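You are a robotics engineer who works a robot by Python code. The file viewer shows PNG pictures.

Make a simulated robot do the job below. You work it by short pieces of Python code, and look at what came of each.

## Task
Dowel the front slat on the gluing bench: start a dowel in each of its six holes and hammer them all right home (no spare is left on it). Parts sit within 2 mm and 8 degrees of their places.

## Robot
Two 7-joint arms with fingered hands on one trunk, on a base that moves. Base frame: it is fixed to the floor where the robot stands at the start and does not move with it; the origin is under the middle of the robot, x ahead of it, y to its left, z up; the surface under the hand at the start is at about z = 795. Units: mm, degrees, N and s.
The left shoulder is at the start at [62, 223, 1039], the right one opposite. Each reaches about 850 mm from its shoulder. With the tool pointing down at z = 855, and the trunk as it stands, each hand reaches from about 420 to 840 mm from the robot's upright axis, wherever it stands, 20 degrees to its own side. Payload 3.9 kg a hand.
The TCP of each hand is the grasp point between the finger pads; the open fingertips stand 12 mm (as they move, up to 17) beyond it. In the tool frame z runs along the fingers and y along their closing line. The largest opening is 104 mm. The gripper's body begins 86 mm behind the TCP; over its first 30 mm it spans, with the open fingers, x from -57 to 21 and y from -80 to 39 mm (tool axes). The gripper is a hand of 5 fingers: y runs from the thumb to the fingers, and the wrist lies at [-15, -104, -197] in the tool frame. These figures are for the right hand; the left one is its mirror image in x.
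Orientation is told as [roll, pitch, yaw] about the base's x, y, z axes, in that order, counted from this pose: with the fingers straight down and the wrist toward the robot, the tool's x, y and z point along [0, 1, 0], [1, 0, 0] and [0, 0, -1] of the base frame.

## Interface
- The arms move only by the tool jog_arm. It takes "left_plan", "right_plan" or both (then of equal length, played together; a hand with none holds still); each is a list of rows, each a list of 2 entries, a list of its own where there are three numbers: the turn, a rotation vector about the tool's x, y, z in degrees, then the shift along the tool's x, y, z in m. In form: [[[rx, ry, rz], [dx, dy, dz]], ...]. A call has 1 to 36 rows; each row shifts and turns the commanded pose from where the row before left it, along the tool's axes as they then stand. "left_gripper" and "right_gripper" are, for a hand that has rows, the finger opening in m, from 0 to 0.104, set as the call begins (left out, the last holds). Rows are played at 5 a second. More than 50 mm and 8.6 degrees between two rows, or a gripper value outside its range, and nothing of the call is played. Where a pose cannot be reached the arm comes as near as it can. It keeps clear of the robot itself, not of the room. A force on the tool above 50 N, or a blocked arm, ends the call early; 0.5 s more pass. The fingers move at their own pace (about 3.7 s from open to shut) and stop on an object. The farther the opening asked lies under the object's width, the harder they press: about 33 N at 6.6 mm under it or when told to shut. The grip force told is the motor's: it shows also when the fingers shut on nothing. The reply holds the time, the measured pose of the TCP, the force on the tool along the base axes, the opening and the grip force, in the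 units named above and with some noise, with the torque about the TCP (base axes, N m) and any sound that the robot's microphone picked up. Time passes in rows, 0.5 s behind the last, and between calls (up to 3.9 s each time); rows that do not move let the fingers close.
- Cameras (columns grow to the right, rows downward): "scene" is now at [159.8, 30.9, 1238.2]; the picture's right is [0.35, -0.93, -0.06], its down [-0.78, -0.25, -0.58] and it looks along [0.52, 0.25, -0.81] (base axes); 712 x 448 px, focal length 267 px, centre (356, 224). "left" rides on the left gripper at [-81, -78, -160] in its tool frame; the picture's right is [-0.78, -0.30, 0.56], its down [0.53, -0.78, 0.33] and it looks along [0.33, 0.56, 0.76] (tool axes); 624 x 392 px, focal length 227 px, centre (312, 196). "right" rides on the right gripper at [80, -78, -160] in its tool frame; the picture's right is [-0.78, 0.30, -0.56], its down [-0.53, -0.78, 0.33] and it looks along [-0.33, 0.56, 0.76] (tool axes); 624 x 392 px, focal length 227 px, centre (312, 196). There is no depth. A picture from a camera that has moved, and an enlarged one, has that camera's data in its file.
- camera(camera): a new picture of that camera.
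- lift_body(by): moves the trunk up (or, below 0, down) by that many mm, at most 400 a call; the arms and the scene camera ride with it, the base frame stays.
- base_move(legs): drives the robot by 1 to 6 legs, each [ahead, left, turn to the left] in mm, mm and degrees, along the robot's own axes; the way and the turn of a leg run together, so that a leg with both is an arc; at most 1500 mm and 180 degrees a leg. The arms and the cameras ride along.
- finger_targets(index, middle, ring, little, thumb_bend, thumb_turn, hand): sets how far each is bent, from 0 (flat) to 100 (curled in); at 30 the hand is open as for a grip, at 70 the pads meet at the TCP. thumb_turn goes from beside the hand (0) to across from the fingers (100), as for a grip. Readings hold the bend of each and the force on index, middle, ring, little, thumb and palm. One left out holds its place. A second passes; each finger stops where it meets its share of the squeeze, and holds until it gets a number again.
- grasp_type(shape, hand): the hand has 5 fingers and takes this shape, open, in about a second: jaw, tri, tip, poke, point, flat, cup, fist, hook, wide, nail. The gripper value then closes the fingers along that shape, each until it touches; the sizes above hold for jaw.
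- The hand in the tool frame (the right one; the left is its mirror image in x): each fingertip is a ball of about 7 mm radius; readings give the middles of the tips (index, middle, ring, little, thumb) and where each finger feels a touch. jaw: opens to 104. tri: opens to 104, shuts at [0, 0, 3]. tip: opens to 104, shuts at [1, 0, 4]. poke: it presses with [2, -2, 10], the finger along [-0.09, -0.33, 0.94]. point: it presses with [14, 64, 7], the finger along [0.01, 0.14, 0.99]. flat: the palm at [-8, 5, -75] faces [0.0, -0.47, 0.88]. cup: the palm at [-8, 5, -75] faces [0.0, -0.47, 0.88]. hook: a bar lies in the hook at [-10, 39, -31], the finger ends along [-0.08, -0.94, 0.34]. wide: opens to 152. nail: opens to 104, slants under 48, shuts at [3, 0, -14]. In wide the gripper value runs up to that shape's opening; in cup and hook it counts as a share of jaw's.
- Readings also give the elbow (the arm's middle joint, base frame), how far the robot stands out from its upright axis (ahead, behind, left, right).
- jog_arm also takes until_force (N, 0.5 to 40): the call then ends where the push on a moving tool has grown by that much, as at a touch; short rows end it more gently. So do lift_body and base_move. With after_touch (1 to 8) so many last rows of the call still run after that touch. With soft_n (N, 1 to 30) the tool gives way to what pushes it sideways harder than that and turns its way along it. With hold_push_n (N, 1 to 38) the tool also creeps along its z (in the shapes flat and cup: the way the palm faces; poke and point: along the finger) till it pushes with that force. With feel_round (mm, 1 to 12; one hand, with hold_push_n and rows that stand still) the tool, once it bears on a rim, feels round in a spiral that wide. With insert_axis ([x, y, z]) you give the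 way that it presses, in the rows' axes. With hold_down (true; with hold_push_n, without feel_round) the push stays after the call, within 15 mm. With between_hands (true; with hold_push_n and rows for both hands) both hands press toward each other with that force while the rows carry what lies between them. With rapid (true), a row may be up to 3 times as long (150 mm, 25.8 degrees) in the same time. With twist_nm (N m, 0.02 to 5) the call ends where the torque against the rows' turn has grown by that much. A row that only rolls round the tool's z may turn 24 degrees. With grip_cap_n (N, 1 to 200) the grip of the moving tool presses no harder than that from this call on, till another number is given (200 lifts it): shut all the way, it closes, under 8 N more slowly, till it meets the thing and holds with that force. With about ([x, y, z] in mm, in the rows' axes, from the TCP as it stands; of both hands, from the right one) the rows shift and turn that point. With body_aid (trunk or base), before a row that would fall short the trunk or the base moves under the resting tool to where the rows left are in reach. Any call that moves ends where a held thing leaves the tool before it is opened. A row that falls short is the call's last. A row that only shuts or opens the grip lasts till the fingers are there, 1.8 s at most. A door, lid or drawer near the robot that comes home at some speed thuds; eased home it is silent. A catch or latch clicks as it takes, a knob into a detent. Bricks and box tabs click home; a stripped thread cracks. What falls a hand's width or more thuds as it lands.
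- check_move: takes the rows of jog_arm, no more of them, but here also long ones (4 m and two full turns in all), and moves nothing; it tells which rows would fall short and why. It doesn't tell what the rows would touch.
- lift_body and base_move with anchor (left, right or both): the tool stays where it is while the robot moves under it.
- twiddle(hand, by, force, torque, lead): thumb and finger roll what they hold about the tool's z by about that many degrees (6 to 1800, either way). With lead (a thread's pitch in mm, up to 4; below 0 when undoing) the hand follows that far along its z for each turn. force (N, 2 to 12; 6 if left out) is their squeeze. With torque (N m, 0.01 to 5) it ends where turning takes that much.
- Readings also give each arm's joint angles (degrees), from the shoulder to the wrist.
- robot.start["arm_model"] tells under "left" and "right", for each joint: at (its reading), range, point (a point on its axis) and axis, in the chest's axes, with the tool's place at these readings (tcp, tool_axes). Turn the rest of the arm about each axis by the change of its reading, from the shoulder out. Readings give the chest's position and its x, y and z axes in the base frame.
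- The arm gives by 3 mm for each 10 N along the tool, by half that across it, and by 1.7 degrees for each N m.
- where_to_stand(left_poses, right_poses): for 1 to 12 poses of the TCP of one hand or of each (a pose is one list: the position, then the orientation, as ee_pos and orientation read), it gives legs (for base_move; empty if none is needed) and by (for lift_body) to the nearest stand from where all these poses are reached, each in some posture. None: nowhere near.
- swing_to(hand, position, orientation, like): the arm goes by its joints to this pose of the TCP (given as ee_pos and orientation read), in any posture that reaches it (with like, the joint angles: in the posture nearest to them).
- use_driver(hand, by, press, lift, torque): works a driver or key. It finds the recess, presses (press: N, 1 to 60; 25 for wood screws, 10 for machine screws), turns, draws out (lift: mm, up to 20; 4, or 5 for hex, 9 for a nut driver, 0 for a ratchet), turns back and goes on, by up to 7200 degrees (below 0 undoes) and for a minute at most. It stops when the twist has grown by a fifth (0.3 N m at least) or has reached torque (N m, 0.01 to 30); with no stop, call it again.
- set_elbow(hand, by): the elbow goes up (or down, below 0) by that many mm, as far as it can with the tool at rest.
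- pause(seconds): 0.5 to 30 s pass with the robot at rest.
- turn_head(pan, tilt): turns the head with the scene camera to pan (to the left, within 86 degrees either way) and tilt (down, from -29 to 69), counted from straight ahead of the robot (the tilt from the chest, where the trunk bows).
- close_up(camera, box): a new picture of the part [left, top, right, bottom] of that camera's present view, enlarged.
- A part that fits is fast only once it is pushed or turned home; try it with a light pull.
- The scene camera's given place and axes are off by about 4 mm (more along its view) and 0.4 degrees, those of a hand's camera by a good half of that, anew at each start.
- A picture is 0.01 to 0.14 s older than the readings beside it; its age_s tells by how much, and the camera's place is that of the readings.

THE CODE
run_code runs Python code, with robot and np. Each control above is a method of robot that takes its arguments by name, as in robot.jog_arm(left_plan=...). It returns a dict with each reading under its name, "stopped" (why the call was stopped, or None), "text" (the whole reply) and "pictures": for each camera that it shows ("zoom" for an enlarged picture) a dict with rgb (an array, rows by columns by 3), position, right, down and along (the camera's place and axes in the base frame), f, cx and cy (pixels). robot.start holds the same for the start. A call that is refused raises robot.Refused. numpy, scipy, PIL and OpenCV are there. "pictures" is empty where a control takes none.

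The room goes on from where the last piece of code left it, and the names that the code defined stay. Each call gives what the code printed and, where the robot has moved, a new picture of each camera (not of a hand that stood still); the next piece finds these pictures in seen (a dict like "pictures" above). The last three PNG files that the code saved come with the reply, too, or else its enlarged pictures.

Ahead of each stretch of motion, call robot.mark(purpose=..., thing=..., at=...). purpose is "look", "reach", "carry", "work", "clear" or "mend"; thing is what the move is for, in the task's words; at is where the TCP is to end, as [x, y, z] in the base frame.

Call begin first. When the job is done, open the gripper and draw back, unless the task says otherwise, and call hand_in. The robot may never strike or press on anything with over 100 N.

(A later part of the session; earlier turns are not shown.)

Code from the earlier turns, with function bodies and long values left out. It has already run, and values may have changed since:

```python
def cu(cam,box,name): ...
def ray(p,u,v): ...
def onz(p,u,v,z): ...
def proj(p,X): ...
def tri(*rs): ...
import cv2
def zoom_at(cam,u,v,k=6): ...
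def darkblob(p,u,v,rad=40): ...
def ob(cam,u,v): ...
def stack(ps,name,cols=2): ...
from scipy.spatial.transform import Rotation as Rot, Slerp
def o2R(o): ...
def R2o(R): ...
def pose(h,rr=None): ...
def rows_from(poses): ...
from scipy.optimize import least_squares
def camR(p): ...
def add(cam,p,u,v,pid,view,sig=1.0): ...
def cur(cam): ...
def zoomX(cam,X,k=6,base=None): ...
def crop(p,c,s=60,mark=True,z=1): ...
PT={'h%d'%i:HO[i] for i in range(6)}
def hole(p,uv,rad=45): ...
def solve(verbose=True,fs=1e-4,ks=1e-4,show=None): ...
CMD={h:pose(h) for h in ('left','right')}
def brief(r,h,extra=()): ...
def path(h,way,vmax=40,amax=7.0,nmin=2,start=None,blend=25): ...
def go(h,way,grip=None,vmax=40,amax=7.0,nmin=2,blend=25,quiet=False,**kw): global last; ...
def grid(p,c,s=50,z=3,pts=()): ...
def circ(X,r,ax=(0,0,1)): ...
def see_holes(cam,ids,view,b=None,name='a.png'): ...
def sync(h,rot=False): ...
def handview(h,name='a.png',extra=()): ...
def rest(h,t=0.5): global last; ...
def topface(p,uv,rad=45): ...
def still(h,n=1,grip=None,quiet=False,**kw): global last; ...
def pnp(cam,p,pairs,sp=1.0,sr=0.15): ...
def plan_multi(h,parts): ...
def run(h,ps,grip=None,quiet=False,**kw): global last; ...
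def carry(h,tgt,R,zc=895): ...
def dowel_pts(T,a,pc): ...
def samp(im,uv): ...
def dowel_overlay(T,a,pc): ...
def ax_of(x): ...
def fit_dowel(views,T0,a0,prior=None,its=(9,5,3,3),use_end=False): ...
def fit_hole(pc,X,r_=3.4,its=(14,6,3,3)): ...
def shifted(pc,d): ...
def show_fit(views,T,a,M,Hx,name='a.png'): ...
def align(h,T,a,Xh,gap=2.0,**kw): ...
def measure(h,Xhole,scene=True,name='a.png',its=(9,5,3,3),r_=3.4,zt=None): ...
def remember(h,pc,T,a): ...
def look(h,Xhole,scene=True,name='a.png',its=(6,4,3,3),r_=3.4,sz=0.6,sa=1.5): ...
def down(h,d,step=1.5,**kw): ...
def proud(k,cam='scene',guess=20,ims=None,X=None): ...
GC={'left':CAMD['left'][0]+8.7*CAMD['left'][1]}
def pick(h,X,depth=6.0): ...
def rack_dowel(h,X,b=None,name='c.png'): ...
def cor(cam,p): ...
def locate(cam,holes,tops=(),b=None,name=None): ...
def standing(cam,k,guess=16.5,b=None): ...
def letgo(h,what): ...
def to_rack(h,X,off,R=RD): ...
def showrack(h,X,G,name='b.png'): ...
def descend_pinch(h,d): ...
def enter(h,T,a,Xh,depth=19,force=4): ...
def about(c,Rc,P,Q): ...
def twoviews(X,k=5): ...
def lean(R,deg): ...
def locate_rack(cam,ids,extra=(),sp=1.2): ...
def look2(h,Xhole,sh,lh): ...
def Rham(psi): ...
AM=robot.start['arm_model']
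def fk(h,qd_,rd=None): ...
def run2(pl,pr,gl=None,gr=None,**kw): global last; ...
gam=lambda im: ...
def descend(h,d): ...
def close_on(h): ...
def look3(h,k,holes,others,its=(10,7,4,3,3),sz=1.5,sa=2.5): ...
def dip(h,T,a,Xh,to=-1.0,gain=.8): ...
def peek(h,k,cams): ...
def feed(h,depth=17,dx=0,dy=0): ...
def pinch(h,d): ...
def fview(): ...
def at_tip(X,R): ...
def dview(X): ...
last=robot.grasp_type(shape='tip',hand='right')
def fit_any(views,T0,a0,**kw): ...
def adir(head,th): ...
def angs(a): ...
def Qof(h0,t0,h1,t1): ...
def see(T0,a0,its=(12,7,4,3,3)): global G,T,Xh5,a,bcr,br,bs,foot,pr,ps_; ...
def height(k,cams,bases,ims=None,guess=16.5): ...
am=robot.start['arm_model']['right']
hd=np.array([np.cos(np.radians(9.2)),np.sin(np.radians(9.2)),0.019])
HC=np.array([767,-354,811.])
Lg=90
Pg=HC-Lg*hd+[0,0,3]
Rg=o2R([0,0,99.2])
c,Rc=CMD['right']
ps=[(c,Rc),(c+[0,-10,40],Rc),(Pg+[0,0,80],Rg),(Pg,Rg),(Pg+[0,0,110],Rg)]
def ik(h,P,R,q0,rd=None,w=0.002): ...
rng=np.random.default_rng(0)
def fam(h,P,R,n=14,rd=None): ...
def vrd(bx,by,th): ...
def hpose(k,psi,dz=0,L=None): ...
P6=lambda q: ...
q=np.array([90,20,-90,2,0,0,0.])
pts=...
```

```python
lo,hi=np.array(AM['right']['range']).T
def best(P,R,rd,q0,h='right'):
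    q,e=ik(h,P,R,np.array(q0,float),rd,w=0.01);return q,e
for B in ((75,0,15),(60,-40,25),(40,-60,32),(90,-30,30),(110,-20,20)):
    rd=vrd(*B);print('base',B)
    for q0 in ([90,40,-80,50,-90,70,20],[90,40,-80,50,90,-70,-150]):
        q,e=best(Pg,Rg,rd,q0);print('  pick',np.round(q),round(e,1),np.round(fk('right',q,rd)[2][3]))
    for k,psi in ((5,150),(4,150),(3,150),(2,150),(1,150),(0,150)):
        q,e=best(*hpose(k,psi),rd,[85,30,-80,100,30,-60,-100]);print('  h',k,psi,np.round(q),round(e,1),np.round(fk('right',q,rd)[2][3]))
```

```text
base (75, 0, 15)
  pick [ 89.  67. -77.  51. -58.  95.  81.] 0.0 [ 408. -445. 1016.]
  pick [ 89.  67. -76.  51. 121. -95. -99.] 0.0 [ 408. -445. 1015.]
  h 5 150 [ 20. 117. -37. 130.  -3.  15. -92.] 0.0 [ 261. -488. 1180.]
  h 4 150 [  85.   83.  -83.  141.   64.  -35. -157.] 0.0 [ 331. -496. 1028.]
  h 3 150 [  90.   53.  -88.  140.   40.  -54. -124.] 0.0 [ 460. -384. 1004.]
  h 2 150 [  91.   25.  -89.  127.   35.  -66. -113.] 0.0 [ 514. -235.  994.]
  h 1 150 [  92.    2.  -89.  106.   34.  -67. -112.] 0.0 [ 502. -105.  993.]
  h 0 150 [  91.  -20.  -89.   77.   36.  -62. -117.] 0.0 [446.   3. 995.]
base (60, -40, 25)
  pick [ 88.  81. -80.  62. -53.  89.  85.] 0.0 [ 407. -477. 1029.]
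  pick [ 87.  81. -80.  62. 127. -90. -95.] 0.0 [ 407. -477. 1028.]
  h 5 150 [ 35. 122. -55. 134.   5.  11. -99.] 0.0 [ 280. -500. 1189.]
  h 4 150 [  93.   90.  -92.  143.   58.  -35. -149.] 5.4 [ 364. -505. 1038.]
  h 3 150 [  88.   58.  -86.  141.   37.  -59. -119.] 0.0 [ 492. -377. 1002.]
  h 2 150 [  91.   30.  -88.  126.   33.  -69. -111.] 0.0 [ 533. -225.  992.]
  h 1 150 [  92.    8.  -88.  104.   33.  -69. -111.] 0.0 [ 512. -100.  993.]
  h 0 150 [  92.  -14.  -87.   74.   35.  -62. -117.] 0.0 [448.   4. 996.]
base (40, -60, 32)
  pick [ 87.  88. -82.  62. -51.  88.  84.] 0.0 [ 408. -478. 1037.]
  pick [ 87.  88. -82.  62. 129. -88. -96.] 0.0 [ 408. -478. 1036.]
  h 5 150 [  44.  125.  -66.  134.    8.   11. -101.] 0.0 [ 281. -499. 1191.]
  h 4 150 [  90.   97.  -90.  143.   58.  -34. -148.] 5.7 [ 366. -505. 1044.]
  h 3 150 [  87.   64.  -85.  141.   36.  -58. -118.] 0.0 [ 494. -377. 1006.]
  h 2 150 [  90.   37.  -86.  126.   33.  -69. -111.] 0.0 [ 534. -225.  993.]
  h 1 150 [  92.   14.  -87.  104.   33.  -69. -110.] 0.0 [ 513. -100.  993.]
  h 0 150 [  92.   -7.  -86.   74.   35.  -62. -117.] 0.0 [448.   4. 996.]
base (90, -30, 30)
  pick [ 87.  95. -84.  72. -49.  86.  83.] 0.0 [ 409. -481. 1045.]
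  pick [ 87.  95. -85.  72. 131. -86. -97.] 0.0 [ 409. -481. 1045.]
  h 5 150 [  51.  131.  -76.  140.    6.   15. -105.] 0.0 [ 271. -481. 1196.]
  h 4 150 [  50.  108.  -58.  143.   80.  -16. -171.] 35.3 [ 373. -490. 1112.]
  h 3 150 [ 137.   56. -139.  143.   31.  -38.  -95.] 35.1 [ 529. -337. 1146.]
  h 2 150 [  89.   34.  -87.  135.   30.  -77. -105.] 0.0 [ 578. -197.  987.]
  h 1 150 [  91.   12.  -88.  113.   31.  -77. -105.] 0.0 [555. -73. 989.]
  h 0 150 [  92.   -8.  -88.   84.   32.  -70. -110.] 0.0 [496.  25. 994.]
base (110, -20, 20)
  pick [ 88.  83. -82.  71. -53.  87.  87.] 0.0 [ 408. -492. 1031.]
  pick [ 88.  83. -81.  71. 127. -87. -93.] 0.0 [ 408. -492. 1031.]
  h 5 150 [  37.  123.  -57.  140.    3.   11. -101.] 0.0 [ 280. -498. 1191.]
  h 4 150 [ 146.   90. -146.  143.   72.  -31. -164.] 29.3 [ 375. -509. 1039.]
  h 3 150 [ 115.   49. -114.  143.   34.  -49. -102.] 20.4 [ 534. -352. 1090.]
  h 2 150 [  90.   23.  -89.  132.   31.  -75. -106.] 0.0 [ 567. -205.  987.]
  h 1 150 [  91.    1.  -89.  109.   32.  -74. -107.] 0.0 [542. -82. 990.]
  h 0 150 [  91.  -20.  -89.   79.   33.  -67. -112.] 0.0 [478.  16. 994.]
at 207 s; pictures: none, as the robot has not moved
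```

```python
Lg=85;Pg=HC-Lg*hd+[0,0,3]
B=(65,-20,22);rd=vrd(*B)
qh,e=best(Pg+[0,0,95],Rg,rd,[90,70,-80,60,-55,90,85]);print('hover',np.round(qh),e)
print('pick',np.round(best(Pg,Rg,rd,qh)[0]))
PSI={0:150,1:150,2:152,3:162,4:172,5:165}
q=np.array([90,0,-88,80,-145,62,63.])
for k in range(6):
    q,e=best(*hpose(k,PSI[k]),rd,[90,q[1],-88,*q[3:]]);print('  h',k,np.round(q),round(e,1),np.round(fk('right',q,rd)[2][3]))
q0=np.array(last['right_joint angles'])
for s in np.linspace(0,1,9):
    p_,R_,pts=fk('right',q0+(qh-q0)*s);print(np.round(p_),np.round(R2o(R_)),np.round(pts[5]))
print(robot.where_to_stand(right_poses=[P6(fk('right',qh)[:2])])['text'])
```

```text
hover [101.  75. -77.  55. -60. 104.  90.] 0.0008253447231806739
pick [ 89.  76. -81.  56. -55.  92.  82.]
  h 0 [  91.  -15.  -88.   77. -145.   64.   64.] 0.0 [451.   9. 994.]
  h 1 [  90.    6.  -87.  106. -147.   71.   68.] 0.0 [510. -96. 985.]
  h 2 [  90.   30.  -87.  127. -146.   67.   66.] 0.0 [ 528. -228.  988.]
  h 3 [  93.   59.  -90.  135. -128.   42.   40.] 0.0 [ 475. -387. 1017.]
  h 4 [ 86.  83. -82. 128. -75.  35. -26.] 0.0 [ 380. -481. 1028.]
  h 5 [ 96. 104. -94. 123. -53.  43. -54.] 0.0 [ 272. -525. 1044.]
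[ 494. -141.  859.] [10.  4. -4.] [ 401. -182. 1058.]
[ 529. -185.  866.] [ 20.  16. -36.] [ 440. -223. 1068.]
[ 558. -240.  873.] [ 23.  30. -68.] [ 472. -272. 1077.]
[ 575. -305.  878.] [  16.   42. -106.] [ 495. -330. 1086.]
[ 575. -374.  881.] [   0.   46. -151.] [ 507. -393. 1093.]
[ 557. -438.  882.] [-14.  39. 166.] [ 507. -460. 1099.]
[ 524. -491.  885.] [-18.  26. 132.] [ 495. -529. 1103.]
[ 484. -529.  892.] [-13.  12. 104.] [ 471. -596. 1105.]
[ 443. -554.  907.] [-0. -0. 77.] [ 434. -659. 1105.]
legs: [[75.0, -75.0, 0.0]]
by: 0.0
at 207 s; pictures: scene
```

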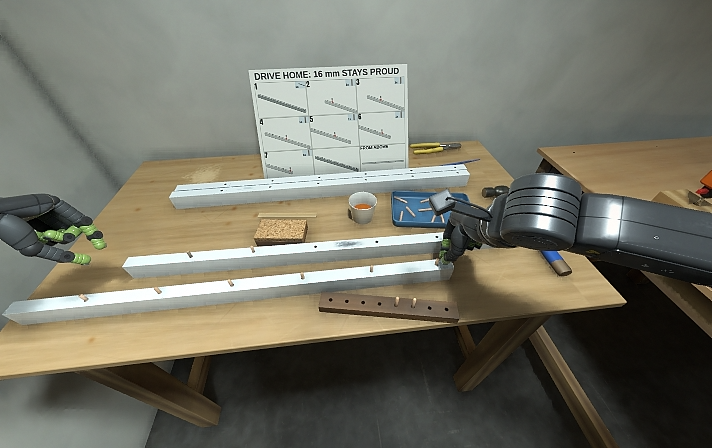

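```python
def unwind(qh,n=30):
    c,Rc=CMD['right'];ps=[(c,Rc),(c+[0,-3,8],Rc),(c+[0,-8,26],Rc)]
    w=np.ones(n);w[0]=.5;w[-1]=.4;w[-2]=.8;ss=np.cumsum(w)/w.sum()
    pe=fk('right',qh)[0]
    for s in ss:
        p_,R_,_=fk('right',q0+(qh-q0)*s)
        z=c[2]+26+(pe[2]-c[2]-26)*min(1,s*10)
        ps.append((np.array([p_[0],p_[1]-10*(1-s),z]),R_))
    return ps
for B in ((65,-20,22),(90,-40,24),(110,-60,26)):
    rd=vrd(*B)
    qh,e=best(Pg+[0,0,80],Rg,rd,[90,70,-80,60,-55,90,85]);ps=unwind(qh)
    pe,Re=ps[-1];print(B,np.round(qh),pe)
    print(robot.check_move(right_plan=rows_from(ps+[(pe-[0,0,40],Re),(pe-[0,0,80],Re)]))['text'].split('\n')[0])
    print(robot.where_to_stand(right_poses=[P6((pe-[0,0,80],Re))])['text'])
print(max(np.linalg.norm(r[0]) for r in rows_from(ps)))
```

```text
(65, -20, 22) [ 99.  75. -77.  55. -59. 102.  89.] [ 442.88 -553.82  892.38]
every row is in reach
legs: [[75.0, -75.0, 0.0]]
by: 0.0
(90, -40, 24) [ 96.  84. -76.  69. -57.  98.  95.] [ 408.58 -540.5   892.38]
every row is in reach
legs: [[75.0, 0.0, 0.0]]
by: 0.0
(110, -60, 26) [ 94.  91. -75.  79. -55.  94.  99.] [ 380.26 -527.69  892.38]
every row is in reach
legs: []
by: -100.0
10.299638144603266
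at 207 s; pictures: scene
```

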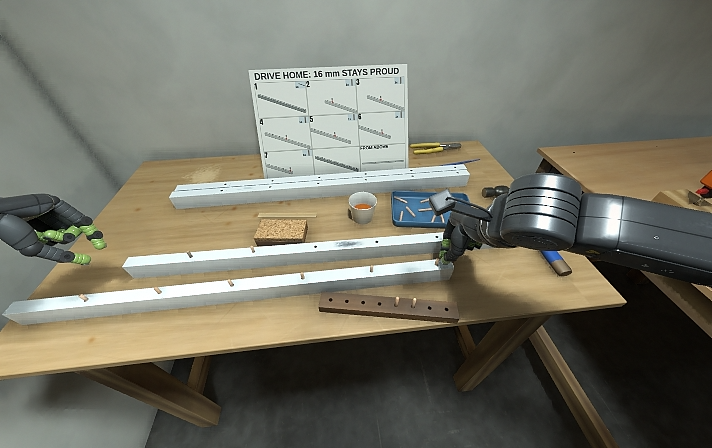

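```python
B=(65,-20,22);rd=vrd(*B)
qh,e=best(Pg+[0,0,80],Rg,rd,[90,70,-80,60,-55,90,85])
c,Rc=CMD['right'];ps=[(c,Rc),(c+[0,-3,8],Rc),(c+[0,-8,26],Rc)]
n=31;w=np.ones(n);w[0]=.6;w[-1]=.5;ss=np.cumsum(w)/w.sum()
pe=np.array([440,-535,905.]);p0=ps[-1][0]
for s in ss:
    R_=fk('right',q0+(qh-q0)*s*0.84)[1];p_=p0+(pe-p0)*s;p_[0]+=25*np.sin(np.pi*s);p_[2]=p0[2]+(pe[2]-p0[2])*min(1,s*16)
    ps.append((p_,R_))
rw=rows_from(ps);mx=max(np.linalg.norm(r[0]) for r in rw);print(len(rw),mx,R2o(ps[-1][1]))
pf,Rf,_=fk('right',qh)
ck=robot.check_move(right_plan=rows_from(ps+[(pf-[0,0,40],Rf),(pf-[0,0,80],Rf)]))['text'];print(ck)
assert ck.startswith('every') and mx<8.6
robot.mark(purpose='reach',thing='hammer',at=[float(v) for v in Pg])
run('right',ps,grip=55,grip_cap_n=200)
print(last['right_elbow'],last['chest position'],last['stands out'])
```

```text
33 8.146702329687395 [-14.97  15.34 111.66]
every row is in reach
right fingertips at the last pose, as now bent (base frame): [[443.0, -547.0, 809.0], [451.0, -558.0, 867.0], [466.0, -565.0, 875.0], [478.0, -568.0, 880.0], [442.0, -559.0, 811.0]]
t 214.4 stopped: None
ee_pos [441.1, -535.5, 907.1] | orientation [-15.0, 15.3, 111.8] | ft_force [-0.5, 0.1, -0.1] | moment [-0.02, -0.01, -0.05] | gripper_width 56.2 | finger_force 0.0 | finger forces [0.0, 0.0, 0.1, 0.1, 0.1, 0.0] | fingertips [[0.1, 34.3, 4.3], [-7.8, -5.4, -47.3], [-25.3, -6.4, -55.4], [-36.1, -9.2, -61.5], [-0.5, -35.6, 2.9]] | joint angles [104.3, 80.4, -79.3, 74.6, -67.2, 102.5, 61.3]
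  + right joints allow a turn about the tool's z of : [100.0, -240.0]
[134.1, -543.7, 1047.9] [23.1, 0.6, 1047.3] [471.0, 428.0, 606.0, 644.0]
at 214 s; pictures: scene, right
```

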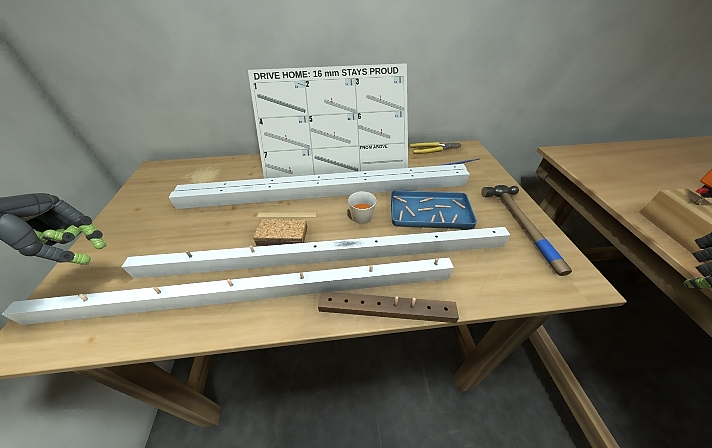

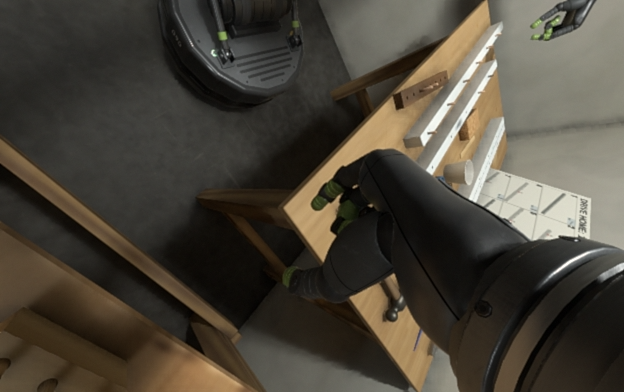

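```python
bs=cur('scene');REFH=[cor('scene',zoomX('scene',X_,6,base=bs)) for X_ in (HC-45*hd,HC-200*hd)]
REFD={k:cor('scene',zoomX('scene',PT['h%d'%k]+[0,0,8],6,base=bs)) for k in range(6)}
REFS=cor('scene',bs)
last=robot.base_move(legs=[[60.4,-32.2,21.7]]);print(last['text'])
for h in ('left','right'): CMD[h]=pose(h)
last=robot.grasp_type(shape='jaw',hand='right')
last=robot.turn_head(pan=-12,tilt=38);brief(last,'right')
stack(REFH,'a.png',2)
```

```text
time_s: 216.4
left_ee_pos: [287.3, 543.2, 939.8]
left_orientation: [-25.5, 0.0, 22.0]
left_ft_force: [-0.4, 0.0, 0.2]
left_moment: [0.02, -0.01, -0.02]
left_gripper_width: 15.5
left_finger_force: 0.1
left_shape: tip
left_bend: [63.0, 93.0, 95.0, 96.0, 63.0, 100.0]
left_finger forces: [0.1, 0.0, 0.1, 0.0, 0.0, 0.0]
left_fingertips: [[-0.4, 13.9, 4.3], [8.8, -3.9, -47.7], [25.4, -7.0, -55.7], [36.0, -7.7, -62.3], [0.8, -15.4, 1.6]]
left_joint angles: [81.6, 103.2, -61.9, 107.0, 116.6, -58.3, 9.6]
left_elbow: [-128.8, 491.7, 1067.6]
right_ee_pos: [672.3, -352.2, 906.2]
right_orientation: [-15.0, 15.3, 133.7]
right_ft_force: [0.3, -0.4, -0.8]
right_moment: [-0.02, -0.05, -0.01]
right_gripper_width: 56.2
right_finger_force: 0.1
right_shape: tip
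right_bend: [48.0, 93.0, 95.0, 96.0, 47.0, 100.0]
right_finger forces: [0.0, 0.0, 0.0, 0.1, 0.0, 0.0]
right_fingertips: [[0.1, 34.3, 4.3], [-7.8, -5.4, -47.3], [-25.3, -6.4, -55.4], [-36.1, -9.2, -61.5], [-0.5, -35.6, 2.9]]
right_joint angles: [104.3, 80.4, -79.3, 74.7, -67.2, 102.5, 61.4]
right_elbow: [395.1, -472.9, 1050.0]
trunk travel left (down, up): [-166.0, 226.0]
robot x, y, heading: [68.1, -20.5, 22.2]
stands out: [471.0, 427.0, 606.0, 643.0]
chest position: [86.1, -11.7, 1046.9]
chest axes: [[0.9128, 0.3662, -0.181], [-0.3723, 0.9281, 0.0001], [0.1681, 0.0673, 0.9835]]
head pan, tilt: [2.9, 33.9]
t 218.5 stopped: None
ee_pos [672.0, -352.3, 906.4] | orientation [-15.0, 15.3, 133.7] | ft_force [0.5, -0.5, -0.3] | moment [0.03, 0.03, 0.01] | gripper_width 102.0 | finger_force 0.0 | finger forces [0.1, 0.0, 0.1, 0.1, 0.0, 0.0] | fingertips [[5.5, 58.9, 2.8], [-10.7, 59.1, 4.2], [-26.6, 60.0, 0.1], [-43.8, 56.6, -18.7], [0.5, -60.1, 1.6]] | joint angles [104.3, 80.4, -79.3, 74.7, -67.2, 102.5, 61.4]
at 219 s; pictures: scene, right, left, a.png
```

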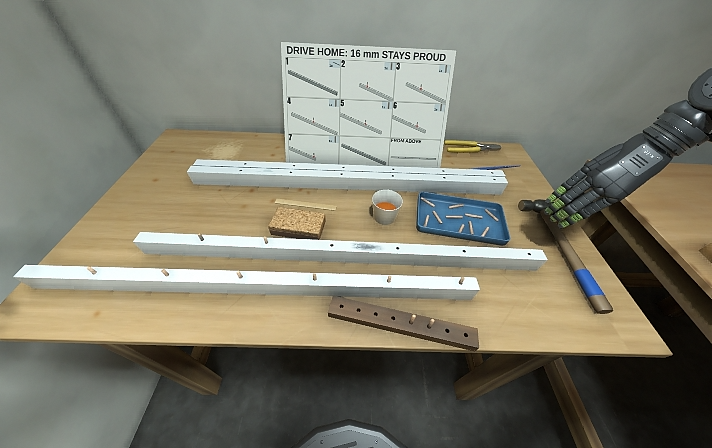

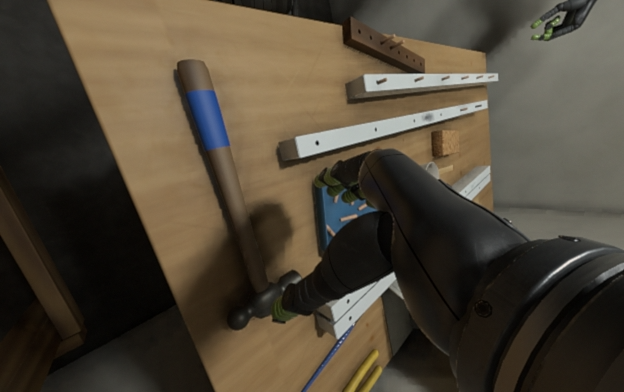

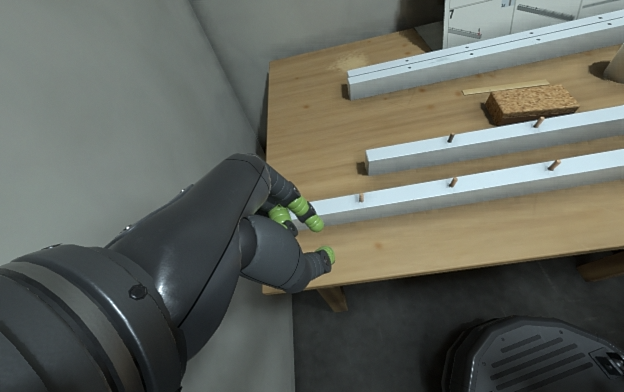

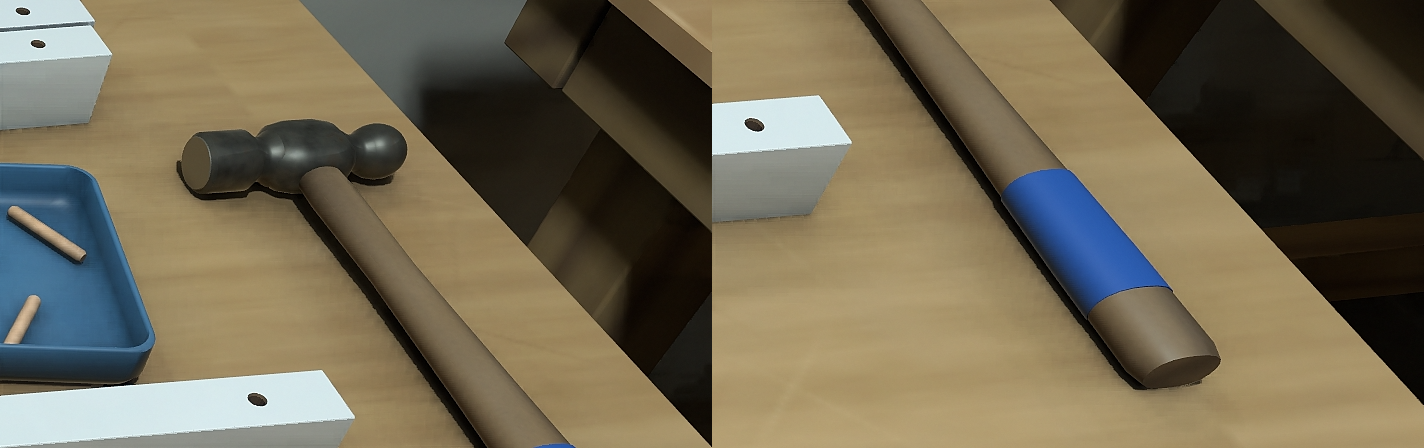

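```python
br=cur('right');bs=cur('scene')
bcs=locate('scene',['g0','g1','g2','g3'],b=bs);bcr=locate('right',['g0','g1','g2','g3'],b=br)
hy=np.array([-hd[1],hd[0],0])
v1=cor('right',zoomX('right',HC-55*hd,3,base=br));v2=cor('right',zoomX('right',HC-205*hd,3,base=br))
def ov(v,pts):
    im=v['rgb'].copy()
    for q in pts:
        q=np.atleast_2d(proj(v,q))
        if len(q)==1: cv2.drawMarker(im,tuple(np.round(q[0]).astype(int)),(255,0,0),cv2.MARKER_CROSS,8,1)
        else: cv2.polylines(im,[np.round(q*16).astype(np.int32)],False,(0,255,255),1,cv2.LINE_AA,4)
    return im
def ell(C,a_,b_): t=np.linspace(0,2*np.pi,40)[:,None];return C+a_*np.cos(t)*hy+b_*np.sin(t)*np.array([0,0,1.])
pts=[HC,circ(HC+50*hy,13,hy),ell(HC-85*hd,14,10),ell(HC-264*hd,16,10),ell(HC-181*hd,17,11)]
stack([ov(v,pts) for v in (v1,v2,*REFH)],'a.png',2)
```

```text
located 4 [-0.1   0.25  0.21  0.02 -0.02 -0.03] max res px 0.4
located 4 [ 0.99 -3.18 -0.5   0.05  0.23 -0.02] max res px 1.3
at 219 s; pictures: a.png
```

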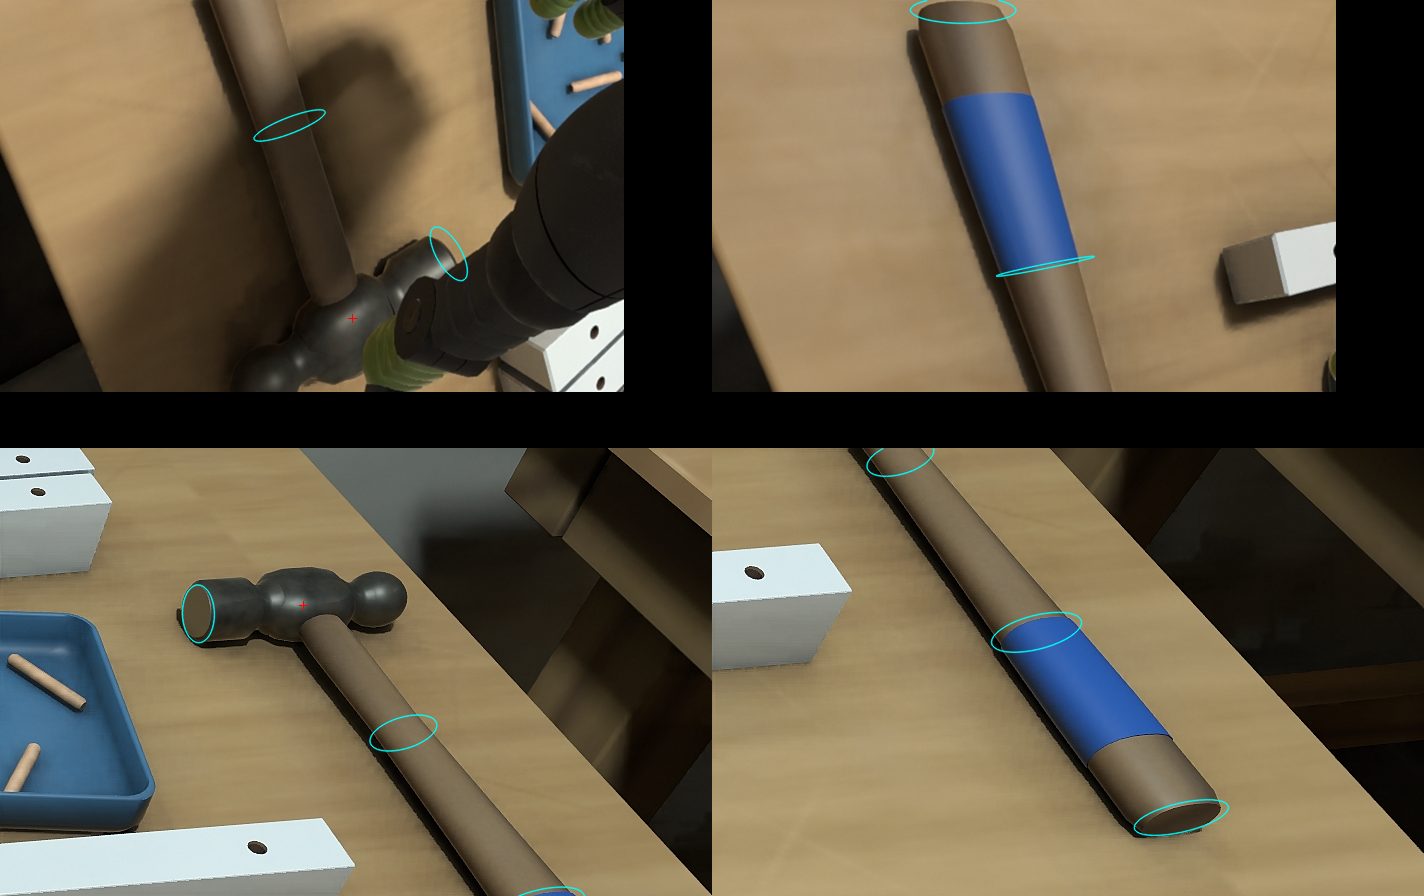

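```python
v3=cor('right',zoomX('right',HC-10*hd,5,base=br))
g=lambda v:(255*(v['rgb']/255.)**0.55).astype(np.uint8)
a_=dict(v3);a_['rgb']=g(v3);b_=dict(REFH[0]);b_['rgb']=g(REFH[0])
stack([cv2.resize(a_['rgb'],None,fx=2,fy=2),cv2.resize(b_['rgb'][80:260,140:452],None,fx=4,fy=4)],'a.png',1)
```

```text
at 219 s; pictures: a.png
```

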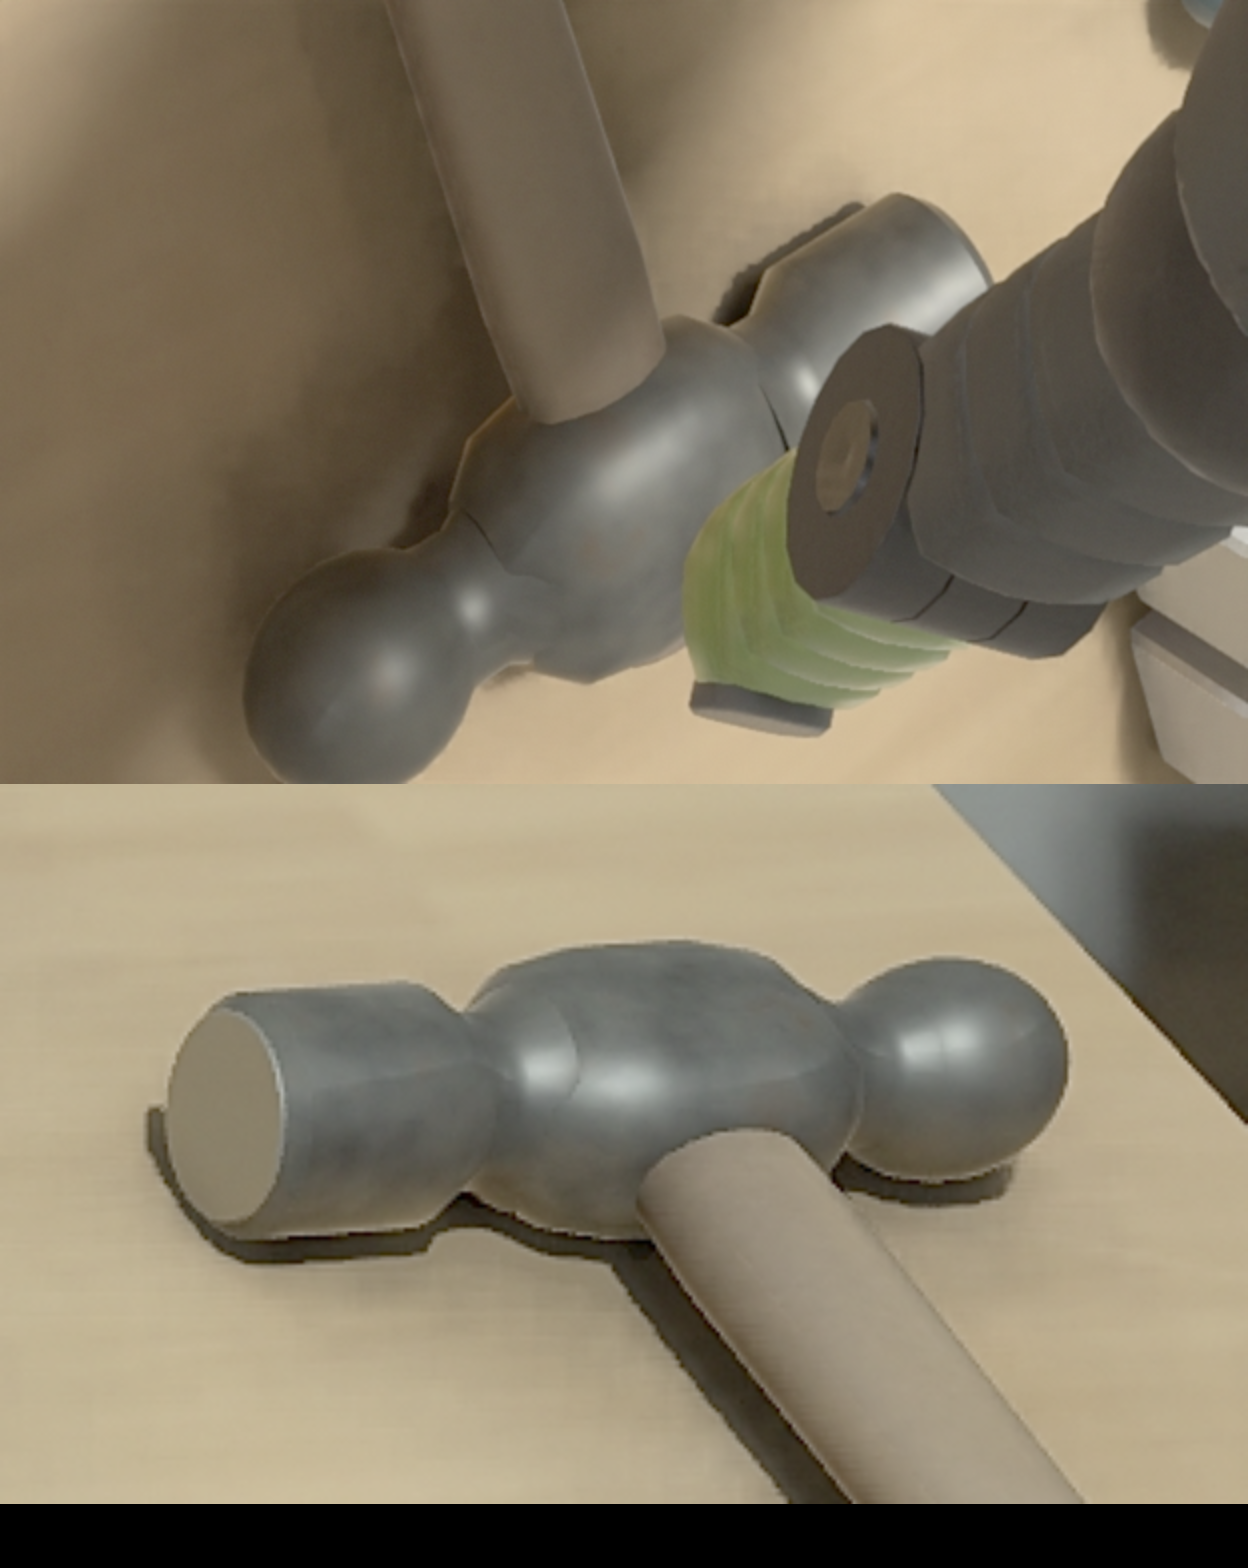

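```python
S0=REFH[0];sp=lambda u,v:(140+u/4,80+(v-784)/4)
ball,r1=tri(ray(v3,361/2,676/2),ray(S0,*sp(946,1069)));print('ball',ball,r1)
def plane(v,p1,p2):
    o,d1=ray(v,*p1);_,d2=ray(v,*p2);n=np.cross(d1,d2);return o,n/np.linalg.norm(n)
pl=[plane(v1,(211,10),(303,275)),plane(v1,(279,10),(352,268)),plane(S0,sp(690,1292),(470,428)),plane(S0,sp(880,1236),(545,415))]
nA=pl[0][1]+pl[1][1];nB=pl[2][1]+pl[3][1];ax=np.cross(nA,nB);ax/=np.linalg.norm(ax)*np.sign(ax[0])
Xg=np.linalg.solve(np.array([nA,nB,[1,0,0]]),[nA@pl[0][0],nB@pl[2][0],683.])
print('axis',ax,np.degrees(np.arctan2(ax[1],ax[0])),Xg,[round(float((Xg-o)@n),1) for o,n in pl])
face=onz(S0,*sp(226,1115),ball[2]);print('face',face,np.linalg.norm(face-ball))
HC2=Xg+ax*((face-Xg)@ax);print(HC2,np.linalg.norm(face-HC2),(ball-HC2)@ax)
print('face dia',np.linalg.norm(S0['position']-face)*(1222-1009)/4/S0['f']*((face-S0['position'])@S0['along']/np.linalg.norm(S0['position']-face)))
p,R=pose('right');print('G',bcr['position']+camR(bcr)@GC['right'],p+R@[0,0,2])
```

```text
ball [ 776.56 -390.65  808.69] [np.float64(0.2), np.float64(0.2)]
axis [0.99 0.15 0.02] 8.768848696530315 [ 683.   -369.62  806.57] [-10.4, 10.4, -10.2, 10.2]
face [ 764.02 -306.27  808.69] 85.31018758396046
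[ 771.69 -355.94  808.16] 50.26323837718934 -0.4685275397384923
face dia 24.224281857497612
G [ 673.76 -352.86  902.63] [ 672.73 -352.31  904.54]
at 219 s; pictures: none, as the robot has not moved
```

```python
HC=HC2.copy();hd=ax.copy();hy=np.array([-hd[1],hd[0],0]);Lg=88;Xg=HC-Lg*hd;Rg=o2R([0,0,98.8])
HAM0=dict(HC=HC.copy(),hd=hd.copy(),face=face.copy(),ball=ball.copy())
Pg=np.array([Xg[0]-1,Xg[1]+0.5,811.])
robot.mark(purpose='reach',thing='hammer',at=[float(v) for v in Pg])
CMD['right']=pose('right')
go('right',[(Pg+[0,0,50],Rg),(Pg+[0,0,16],Rg)],grip=48,vmax=22,amax=6.5,blend=15)
br=cur('right');bs=cur('scene');bcr=locate('right',['g1','g2','g3'],b=br)
p,R=pose('right');G=bcr['position']+camR(bcr)@GC['right'];print('G',G,'handle in tool',R.T@(Xg-G))
stack([zoomX('right',Xg+[0,0,8],2.5,base=br),zoomX('scene',Xg+[0,0,15],6,base=bs)],'a.png',2)
```

```text
t 220.9 stopped: None
ee_pos [684.2, -368.2, 825.9] | orientation [0.1, 0.1, 99.0] | ft_force [-0.4, -0.3, 0.3] | moment [-0.03, 0.03, -0.05] | gripper_width 47.2 | finger_force 0.0 | finger forces [0.1, 0.0, 0.0, 0.1, 0.0, 0.0] | fingertips [[5.6, 31.0, 4.2], [-11.6, 30.5, 4.0], [-26.8, 31.7, 0.4], [-43.6, 33.5, -12.5], [0.2, -31.9, 3.1]] | joint angles [92.4, 75.9, -82.0, 55.8, -55.1, 93.8, 83.8]
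  + right joints allow a turn about the tool's z of : [70.0, -270.0]
located 3 [ 0.39 -3.54 -1.69  0.12  0.08  0.07] max res px 1.0
G [ 684.35 -368.57  822.04] handle in tool [-0.29 -0.8  15.44]
at 221 s; pictures: scene, right, a.png
```

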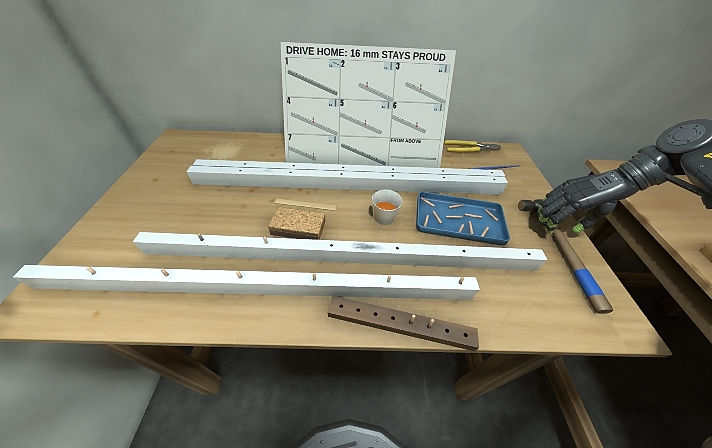

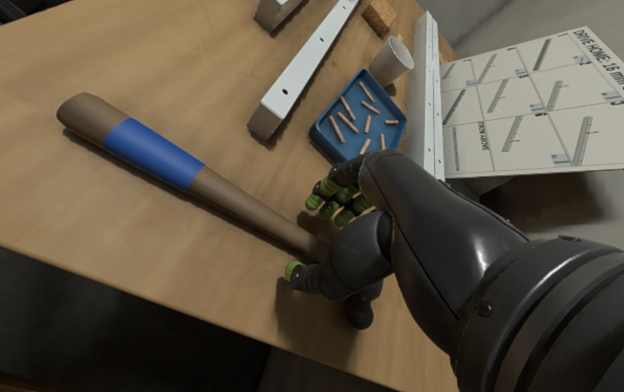

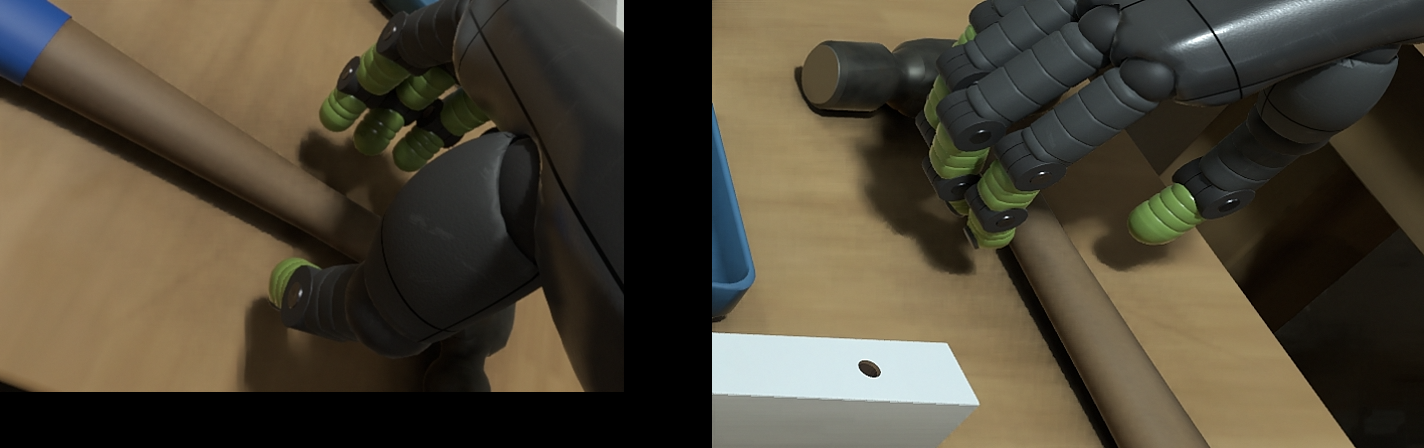

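```python
c,Rc=CMD['right']
run('right',[(c,Rc)]+[(c+[0,-0.5*z/15,-z],Rc) for z in (3,7,10.5,13,15)],grip=32,until_force=3)
if last['stopped'] is None:
    still('right',1,grip=13,grip_cap_n=200)
br=cur('right');bs=cur('scene');bcr=locate('right',['g1','g2','g3'],b=br)
p,R=pose('right');G=bcr['position']+camR(bcr)@GC['right'];print('G',G,'handle in tool',R.T@(Xg-G))
stack([zoomX('right',Xg+[0,0,8],2.5,base=br),zoomX('scene',Xg+[0,0,15],6,base=bs)],'a.png',2)
```

```text
t 222.4 stopped: None
ee_pos [685.9, -368.6, 812.7] | orientation [0.1, 0.1, 99.0] | ft_force [-0.3, -0.8, 0.0] | moment [-0.01, -0.01, -0.03] | gripper_width 32.6 | finger_force 0.0 | finger forces [0.1, 0.0, 0.1, 0.0, 0.0, 0.0] | fingertips [[5.9, 22.6, 4.0], [-11.2, 23.4, 4.2], [-27.2, 23.8, 0.0], [-42.5, 25.8, -12.2], [-0.1, -25.0, 3.2]] | joint angles [90.6, 75.5, -82.3, 55.2, -54.4, 92.4, 82.3]
  + right joints allow a turn about the tool's z of : [70.0, -270.0]
t 223.8 stopped: None
ee_pos [686.0, -368.4, 813.1] | orientation [0.0, 0.1, 99.1] | ft_force [0.2, 0.3, 1.3] | moment [0.01, -0.01, 0.05] | gripper_width 15.4 | finger_force 19.0 | finger forces [10.1, 3.8, 3.6, 0.0, 16.6, 0.1] | fingertips [[6.6, 13.5, 4.0], [-10.5, 15.1, 3.1], [-26.9, 13.8, 0.2], [-43.2, 14.1, -11.8], [0.3, -12.1, 2.6]] | joint angles [90.6, 75.5, -82.3, 55.2, -54.5, 92.4, 82.2]
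  + left_mean force : [-0.13, -0.05, -0.04]
  + right_mean force : [-0.05, 0.08, 0.18]
  + right_touch : [[7.1, 11.1, 4.5], [-11.3, 9.5, 4.2], [-26.5, 8.9, 1.4], None, [-0.2, -9.5, 3.8]]
  + right joints allow a turn about the tool's z of : [70.0, -270.0]
located 2 [ 0.69 -2.59 -1.15  0.08  0.07  0.02] max res px 1.1
G [ 685.41 -368.63  808.58] handle in tool [ 0.78 -0.6   1.98]
at 224 s; pictures: scene, right, a.png
```

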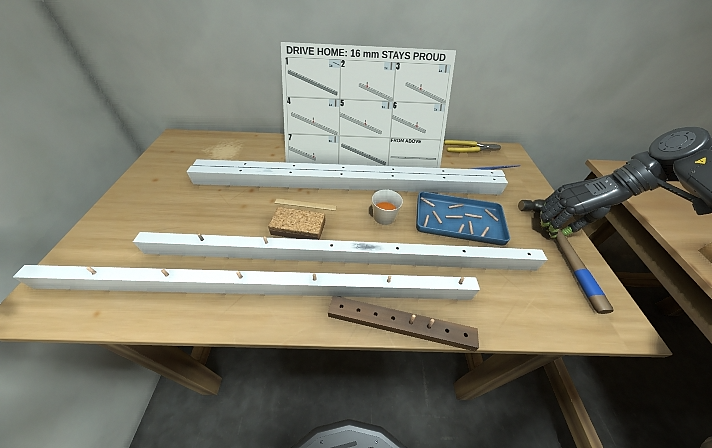

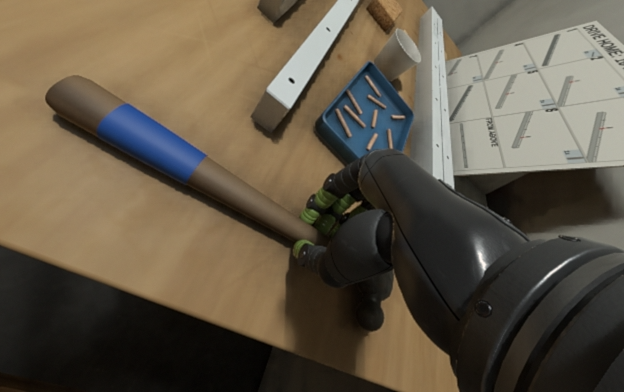

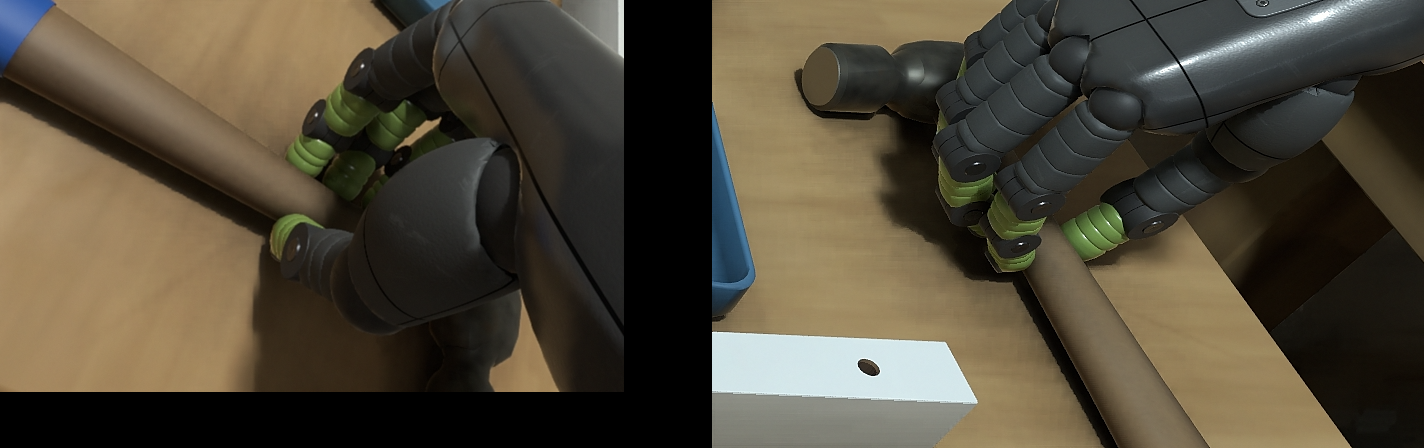

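```python
c,Rc=CMD['right']
run('right',[(c,Rc)]*3+[(c+[0,0,-z],Rc) for z in (1.2,2.3,3.2)],grip=24,until_force=3)
br=cur('right');bcr=locate('right',['g1','g2','g3'],b=br)
p,R=pose('right');G=bcr['position']+camR(bcr)@GC['right'];e=R.T@(Xg-G);print('G',G,'handle in tool',e)
if e[2]<0.3 and last['right_ft_force'][2]<6:
    still('right',1,grip=9,grip_cap_n=200)
br=cur('right');bs=cur('scene')
stack([zoomX('right',Xg+[0,0,8],2.5,base=br),zoomX('scene',Xg+[0,0,15],6,base=bs)],'a.png',2)
```

```text
t 225.7 stopped: None
ee_pos [684.9, -368.1, 807.9] | orientation [0.1, 0.1, 99.0] | ft_force [0.8, -0.1, 0.1] | moment [0.02, 0.0, 0.0] | gripper_width 24.0 | finger_force 0.0 | finger forces [0.0, 0.1, 0.1, 0.0, 0.0, 0.0] | fingertips [[5.7, 19.3, 3.7], [-10.8, 18.6, 2.8], [-27.9, 20.3, 0.0], [-43.4, 20.4, -12.3], [0.4, -20.7, 3.3]] | joint angles [90.1, 75.5, -82.4, 55.3, -54.2, 91.9, 82.1]
  + right joints allow a turn about the tool's z of : [70.0, -270.0]
located 2 [-0.21 -1.89 -0.33  0.12  0.09  0.1 ] max res px 1.1
G [ 685.25 -368.62  805.39] handle in tool [ 0.63 -0.64 -1.2 ]
t 227.9 stopped: None
ee_pos [683.8, -367.4, 810.0] | orientation [0.0, 0.1, 98.9] | ft_force [-0.7, -0.3, -0.1] | moment [0.0, -0.03, -0.05] | gripper_width 3.3 | finger_force 2.1 | finger forces [1.6, 0.1, 0.0, 0.0, 1.3, 0.0] | fingertips [[5.8, 7.9, 4.2], [-10.3, 8.6, 2.8], [-28.5, 9.4, -0.7], [-42.3, 8.9, -11.1], [-0.1, -6.3, 2.2]] | joint angles [90.2, 75.7, -82.4, 55.7, -54.3, 91.8, 82.3]
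  + left_mean force : [-0.07, 0.15, 0.07]
  + right_mean force : [-0.01, 0.19, 0.22]
  + right_touch : [[8.8, 12.8, -20.2], None, None, None, [-0.7, -8.0, -17.0]]
  + right joints allow a turn about the tool's z of : [70.0, -270.0]
at 228 s; pictures: scene, right, a.png
```

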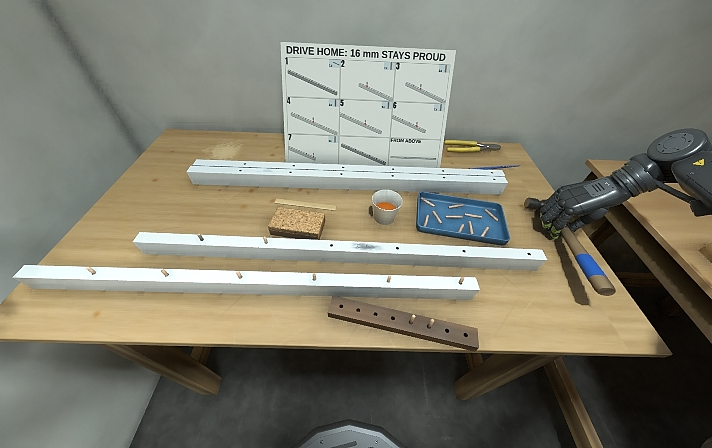

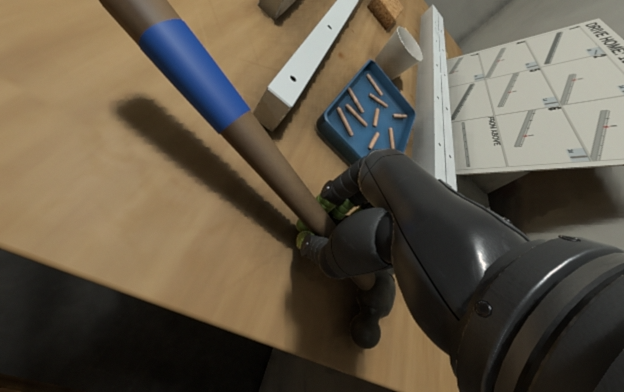

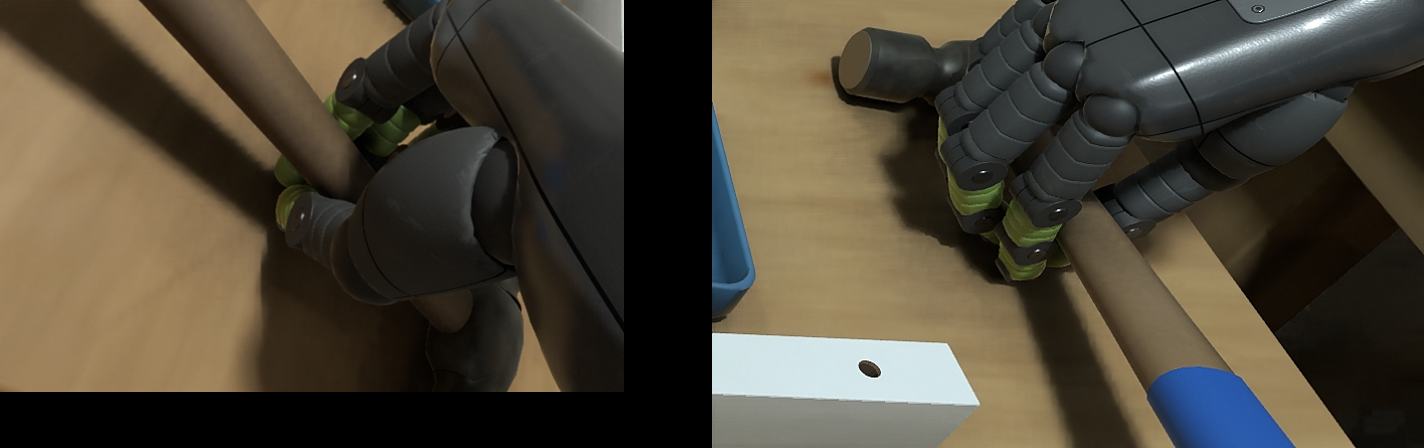

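```python
print(last['right_bend'])
robot.mark(purpose='reach',thing='hammer',at=[684,-368,810])
def ft(**k):
    global last
    last=robot.finger_targets(hand='right',**k)
    print('t',last['time_s'],last['stopped'])
    for n in ('ee_pos','ft_force','moment','bend','finger forces','fingertips','touch'): print(' ',n,last.get('right_'+n))
    print([l for l in last['text'].split('\n') if 'sound' in l])
ft(little=58)
br=cur('right');bs=cur('scene');bcr=locate('right',['g2','g3'],b=br)
v1=cor('right',zoomX('right',Xg+[-20,0,20],1.6,base=br));v2=cor('scene',zoomX('scene',Xg+[-50,0,25],3,base=bs))
stack([v1,v2],'a.png',2)
```

```text
[68.0, 69.0, 68.0, 70.0, 69.0, 100.0]
t 228.8 None
  ee_pos [685.5, -367.3, 809.6]
  ft_force [-0.5, -0.5, -0.1]
  moment [0.0, -0.02, -0.01]
  bend [67.0, 69.0, 68.0, 57.0, 68.0, 100.0]
  finger forces [1.4, 0.1, 0.1, 0.0, 1.8, 0.0]
  fingertips [[6.3, 8.7, 5.5], [-10.3, 8.6, 2.8], [-27.2, 11.7, -0.1], [-43.4, 26.5, -11.8], [1.5, -9.4, 2.5]]
  touch [[8.9, 10.7, -14.8], None, None, None, [-0.1, -8.1, -11.0]]
[]
located 2 [ 0.89 -2.3  -1.22  0.05  0.06  0.  ] max res px 1.0
at 229 s; pictures: scene, a.png
```

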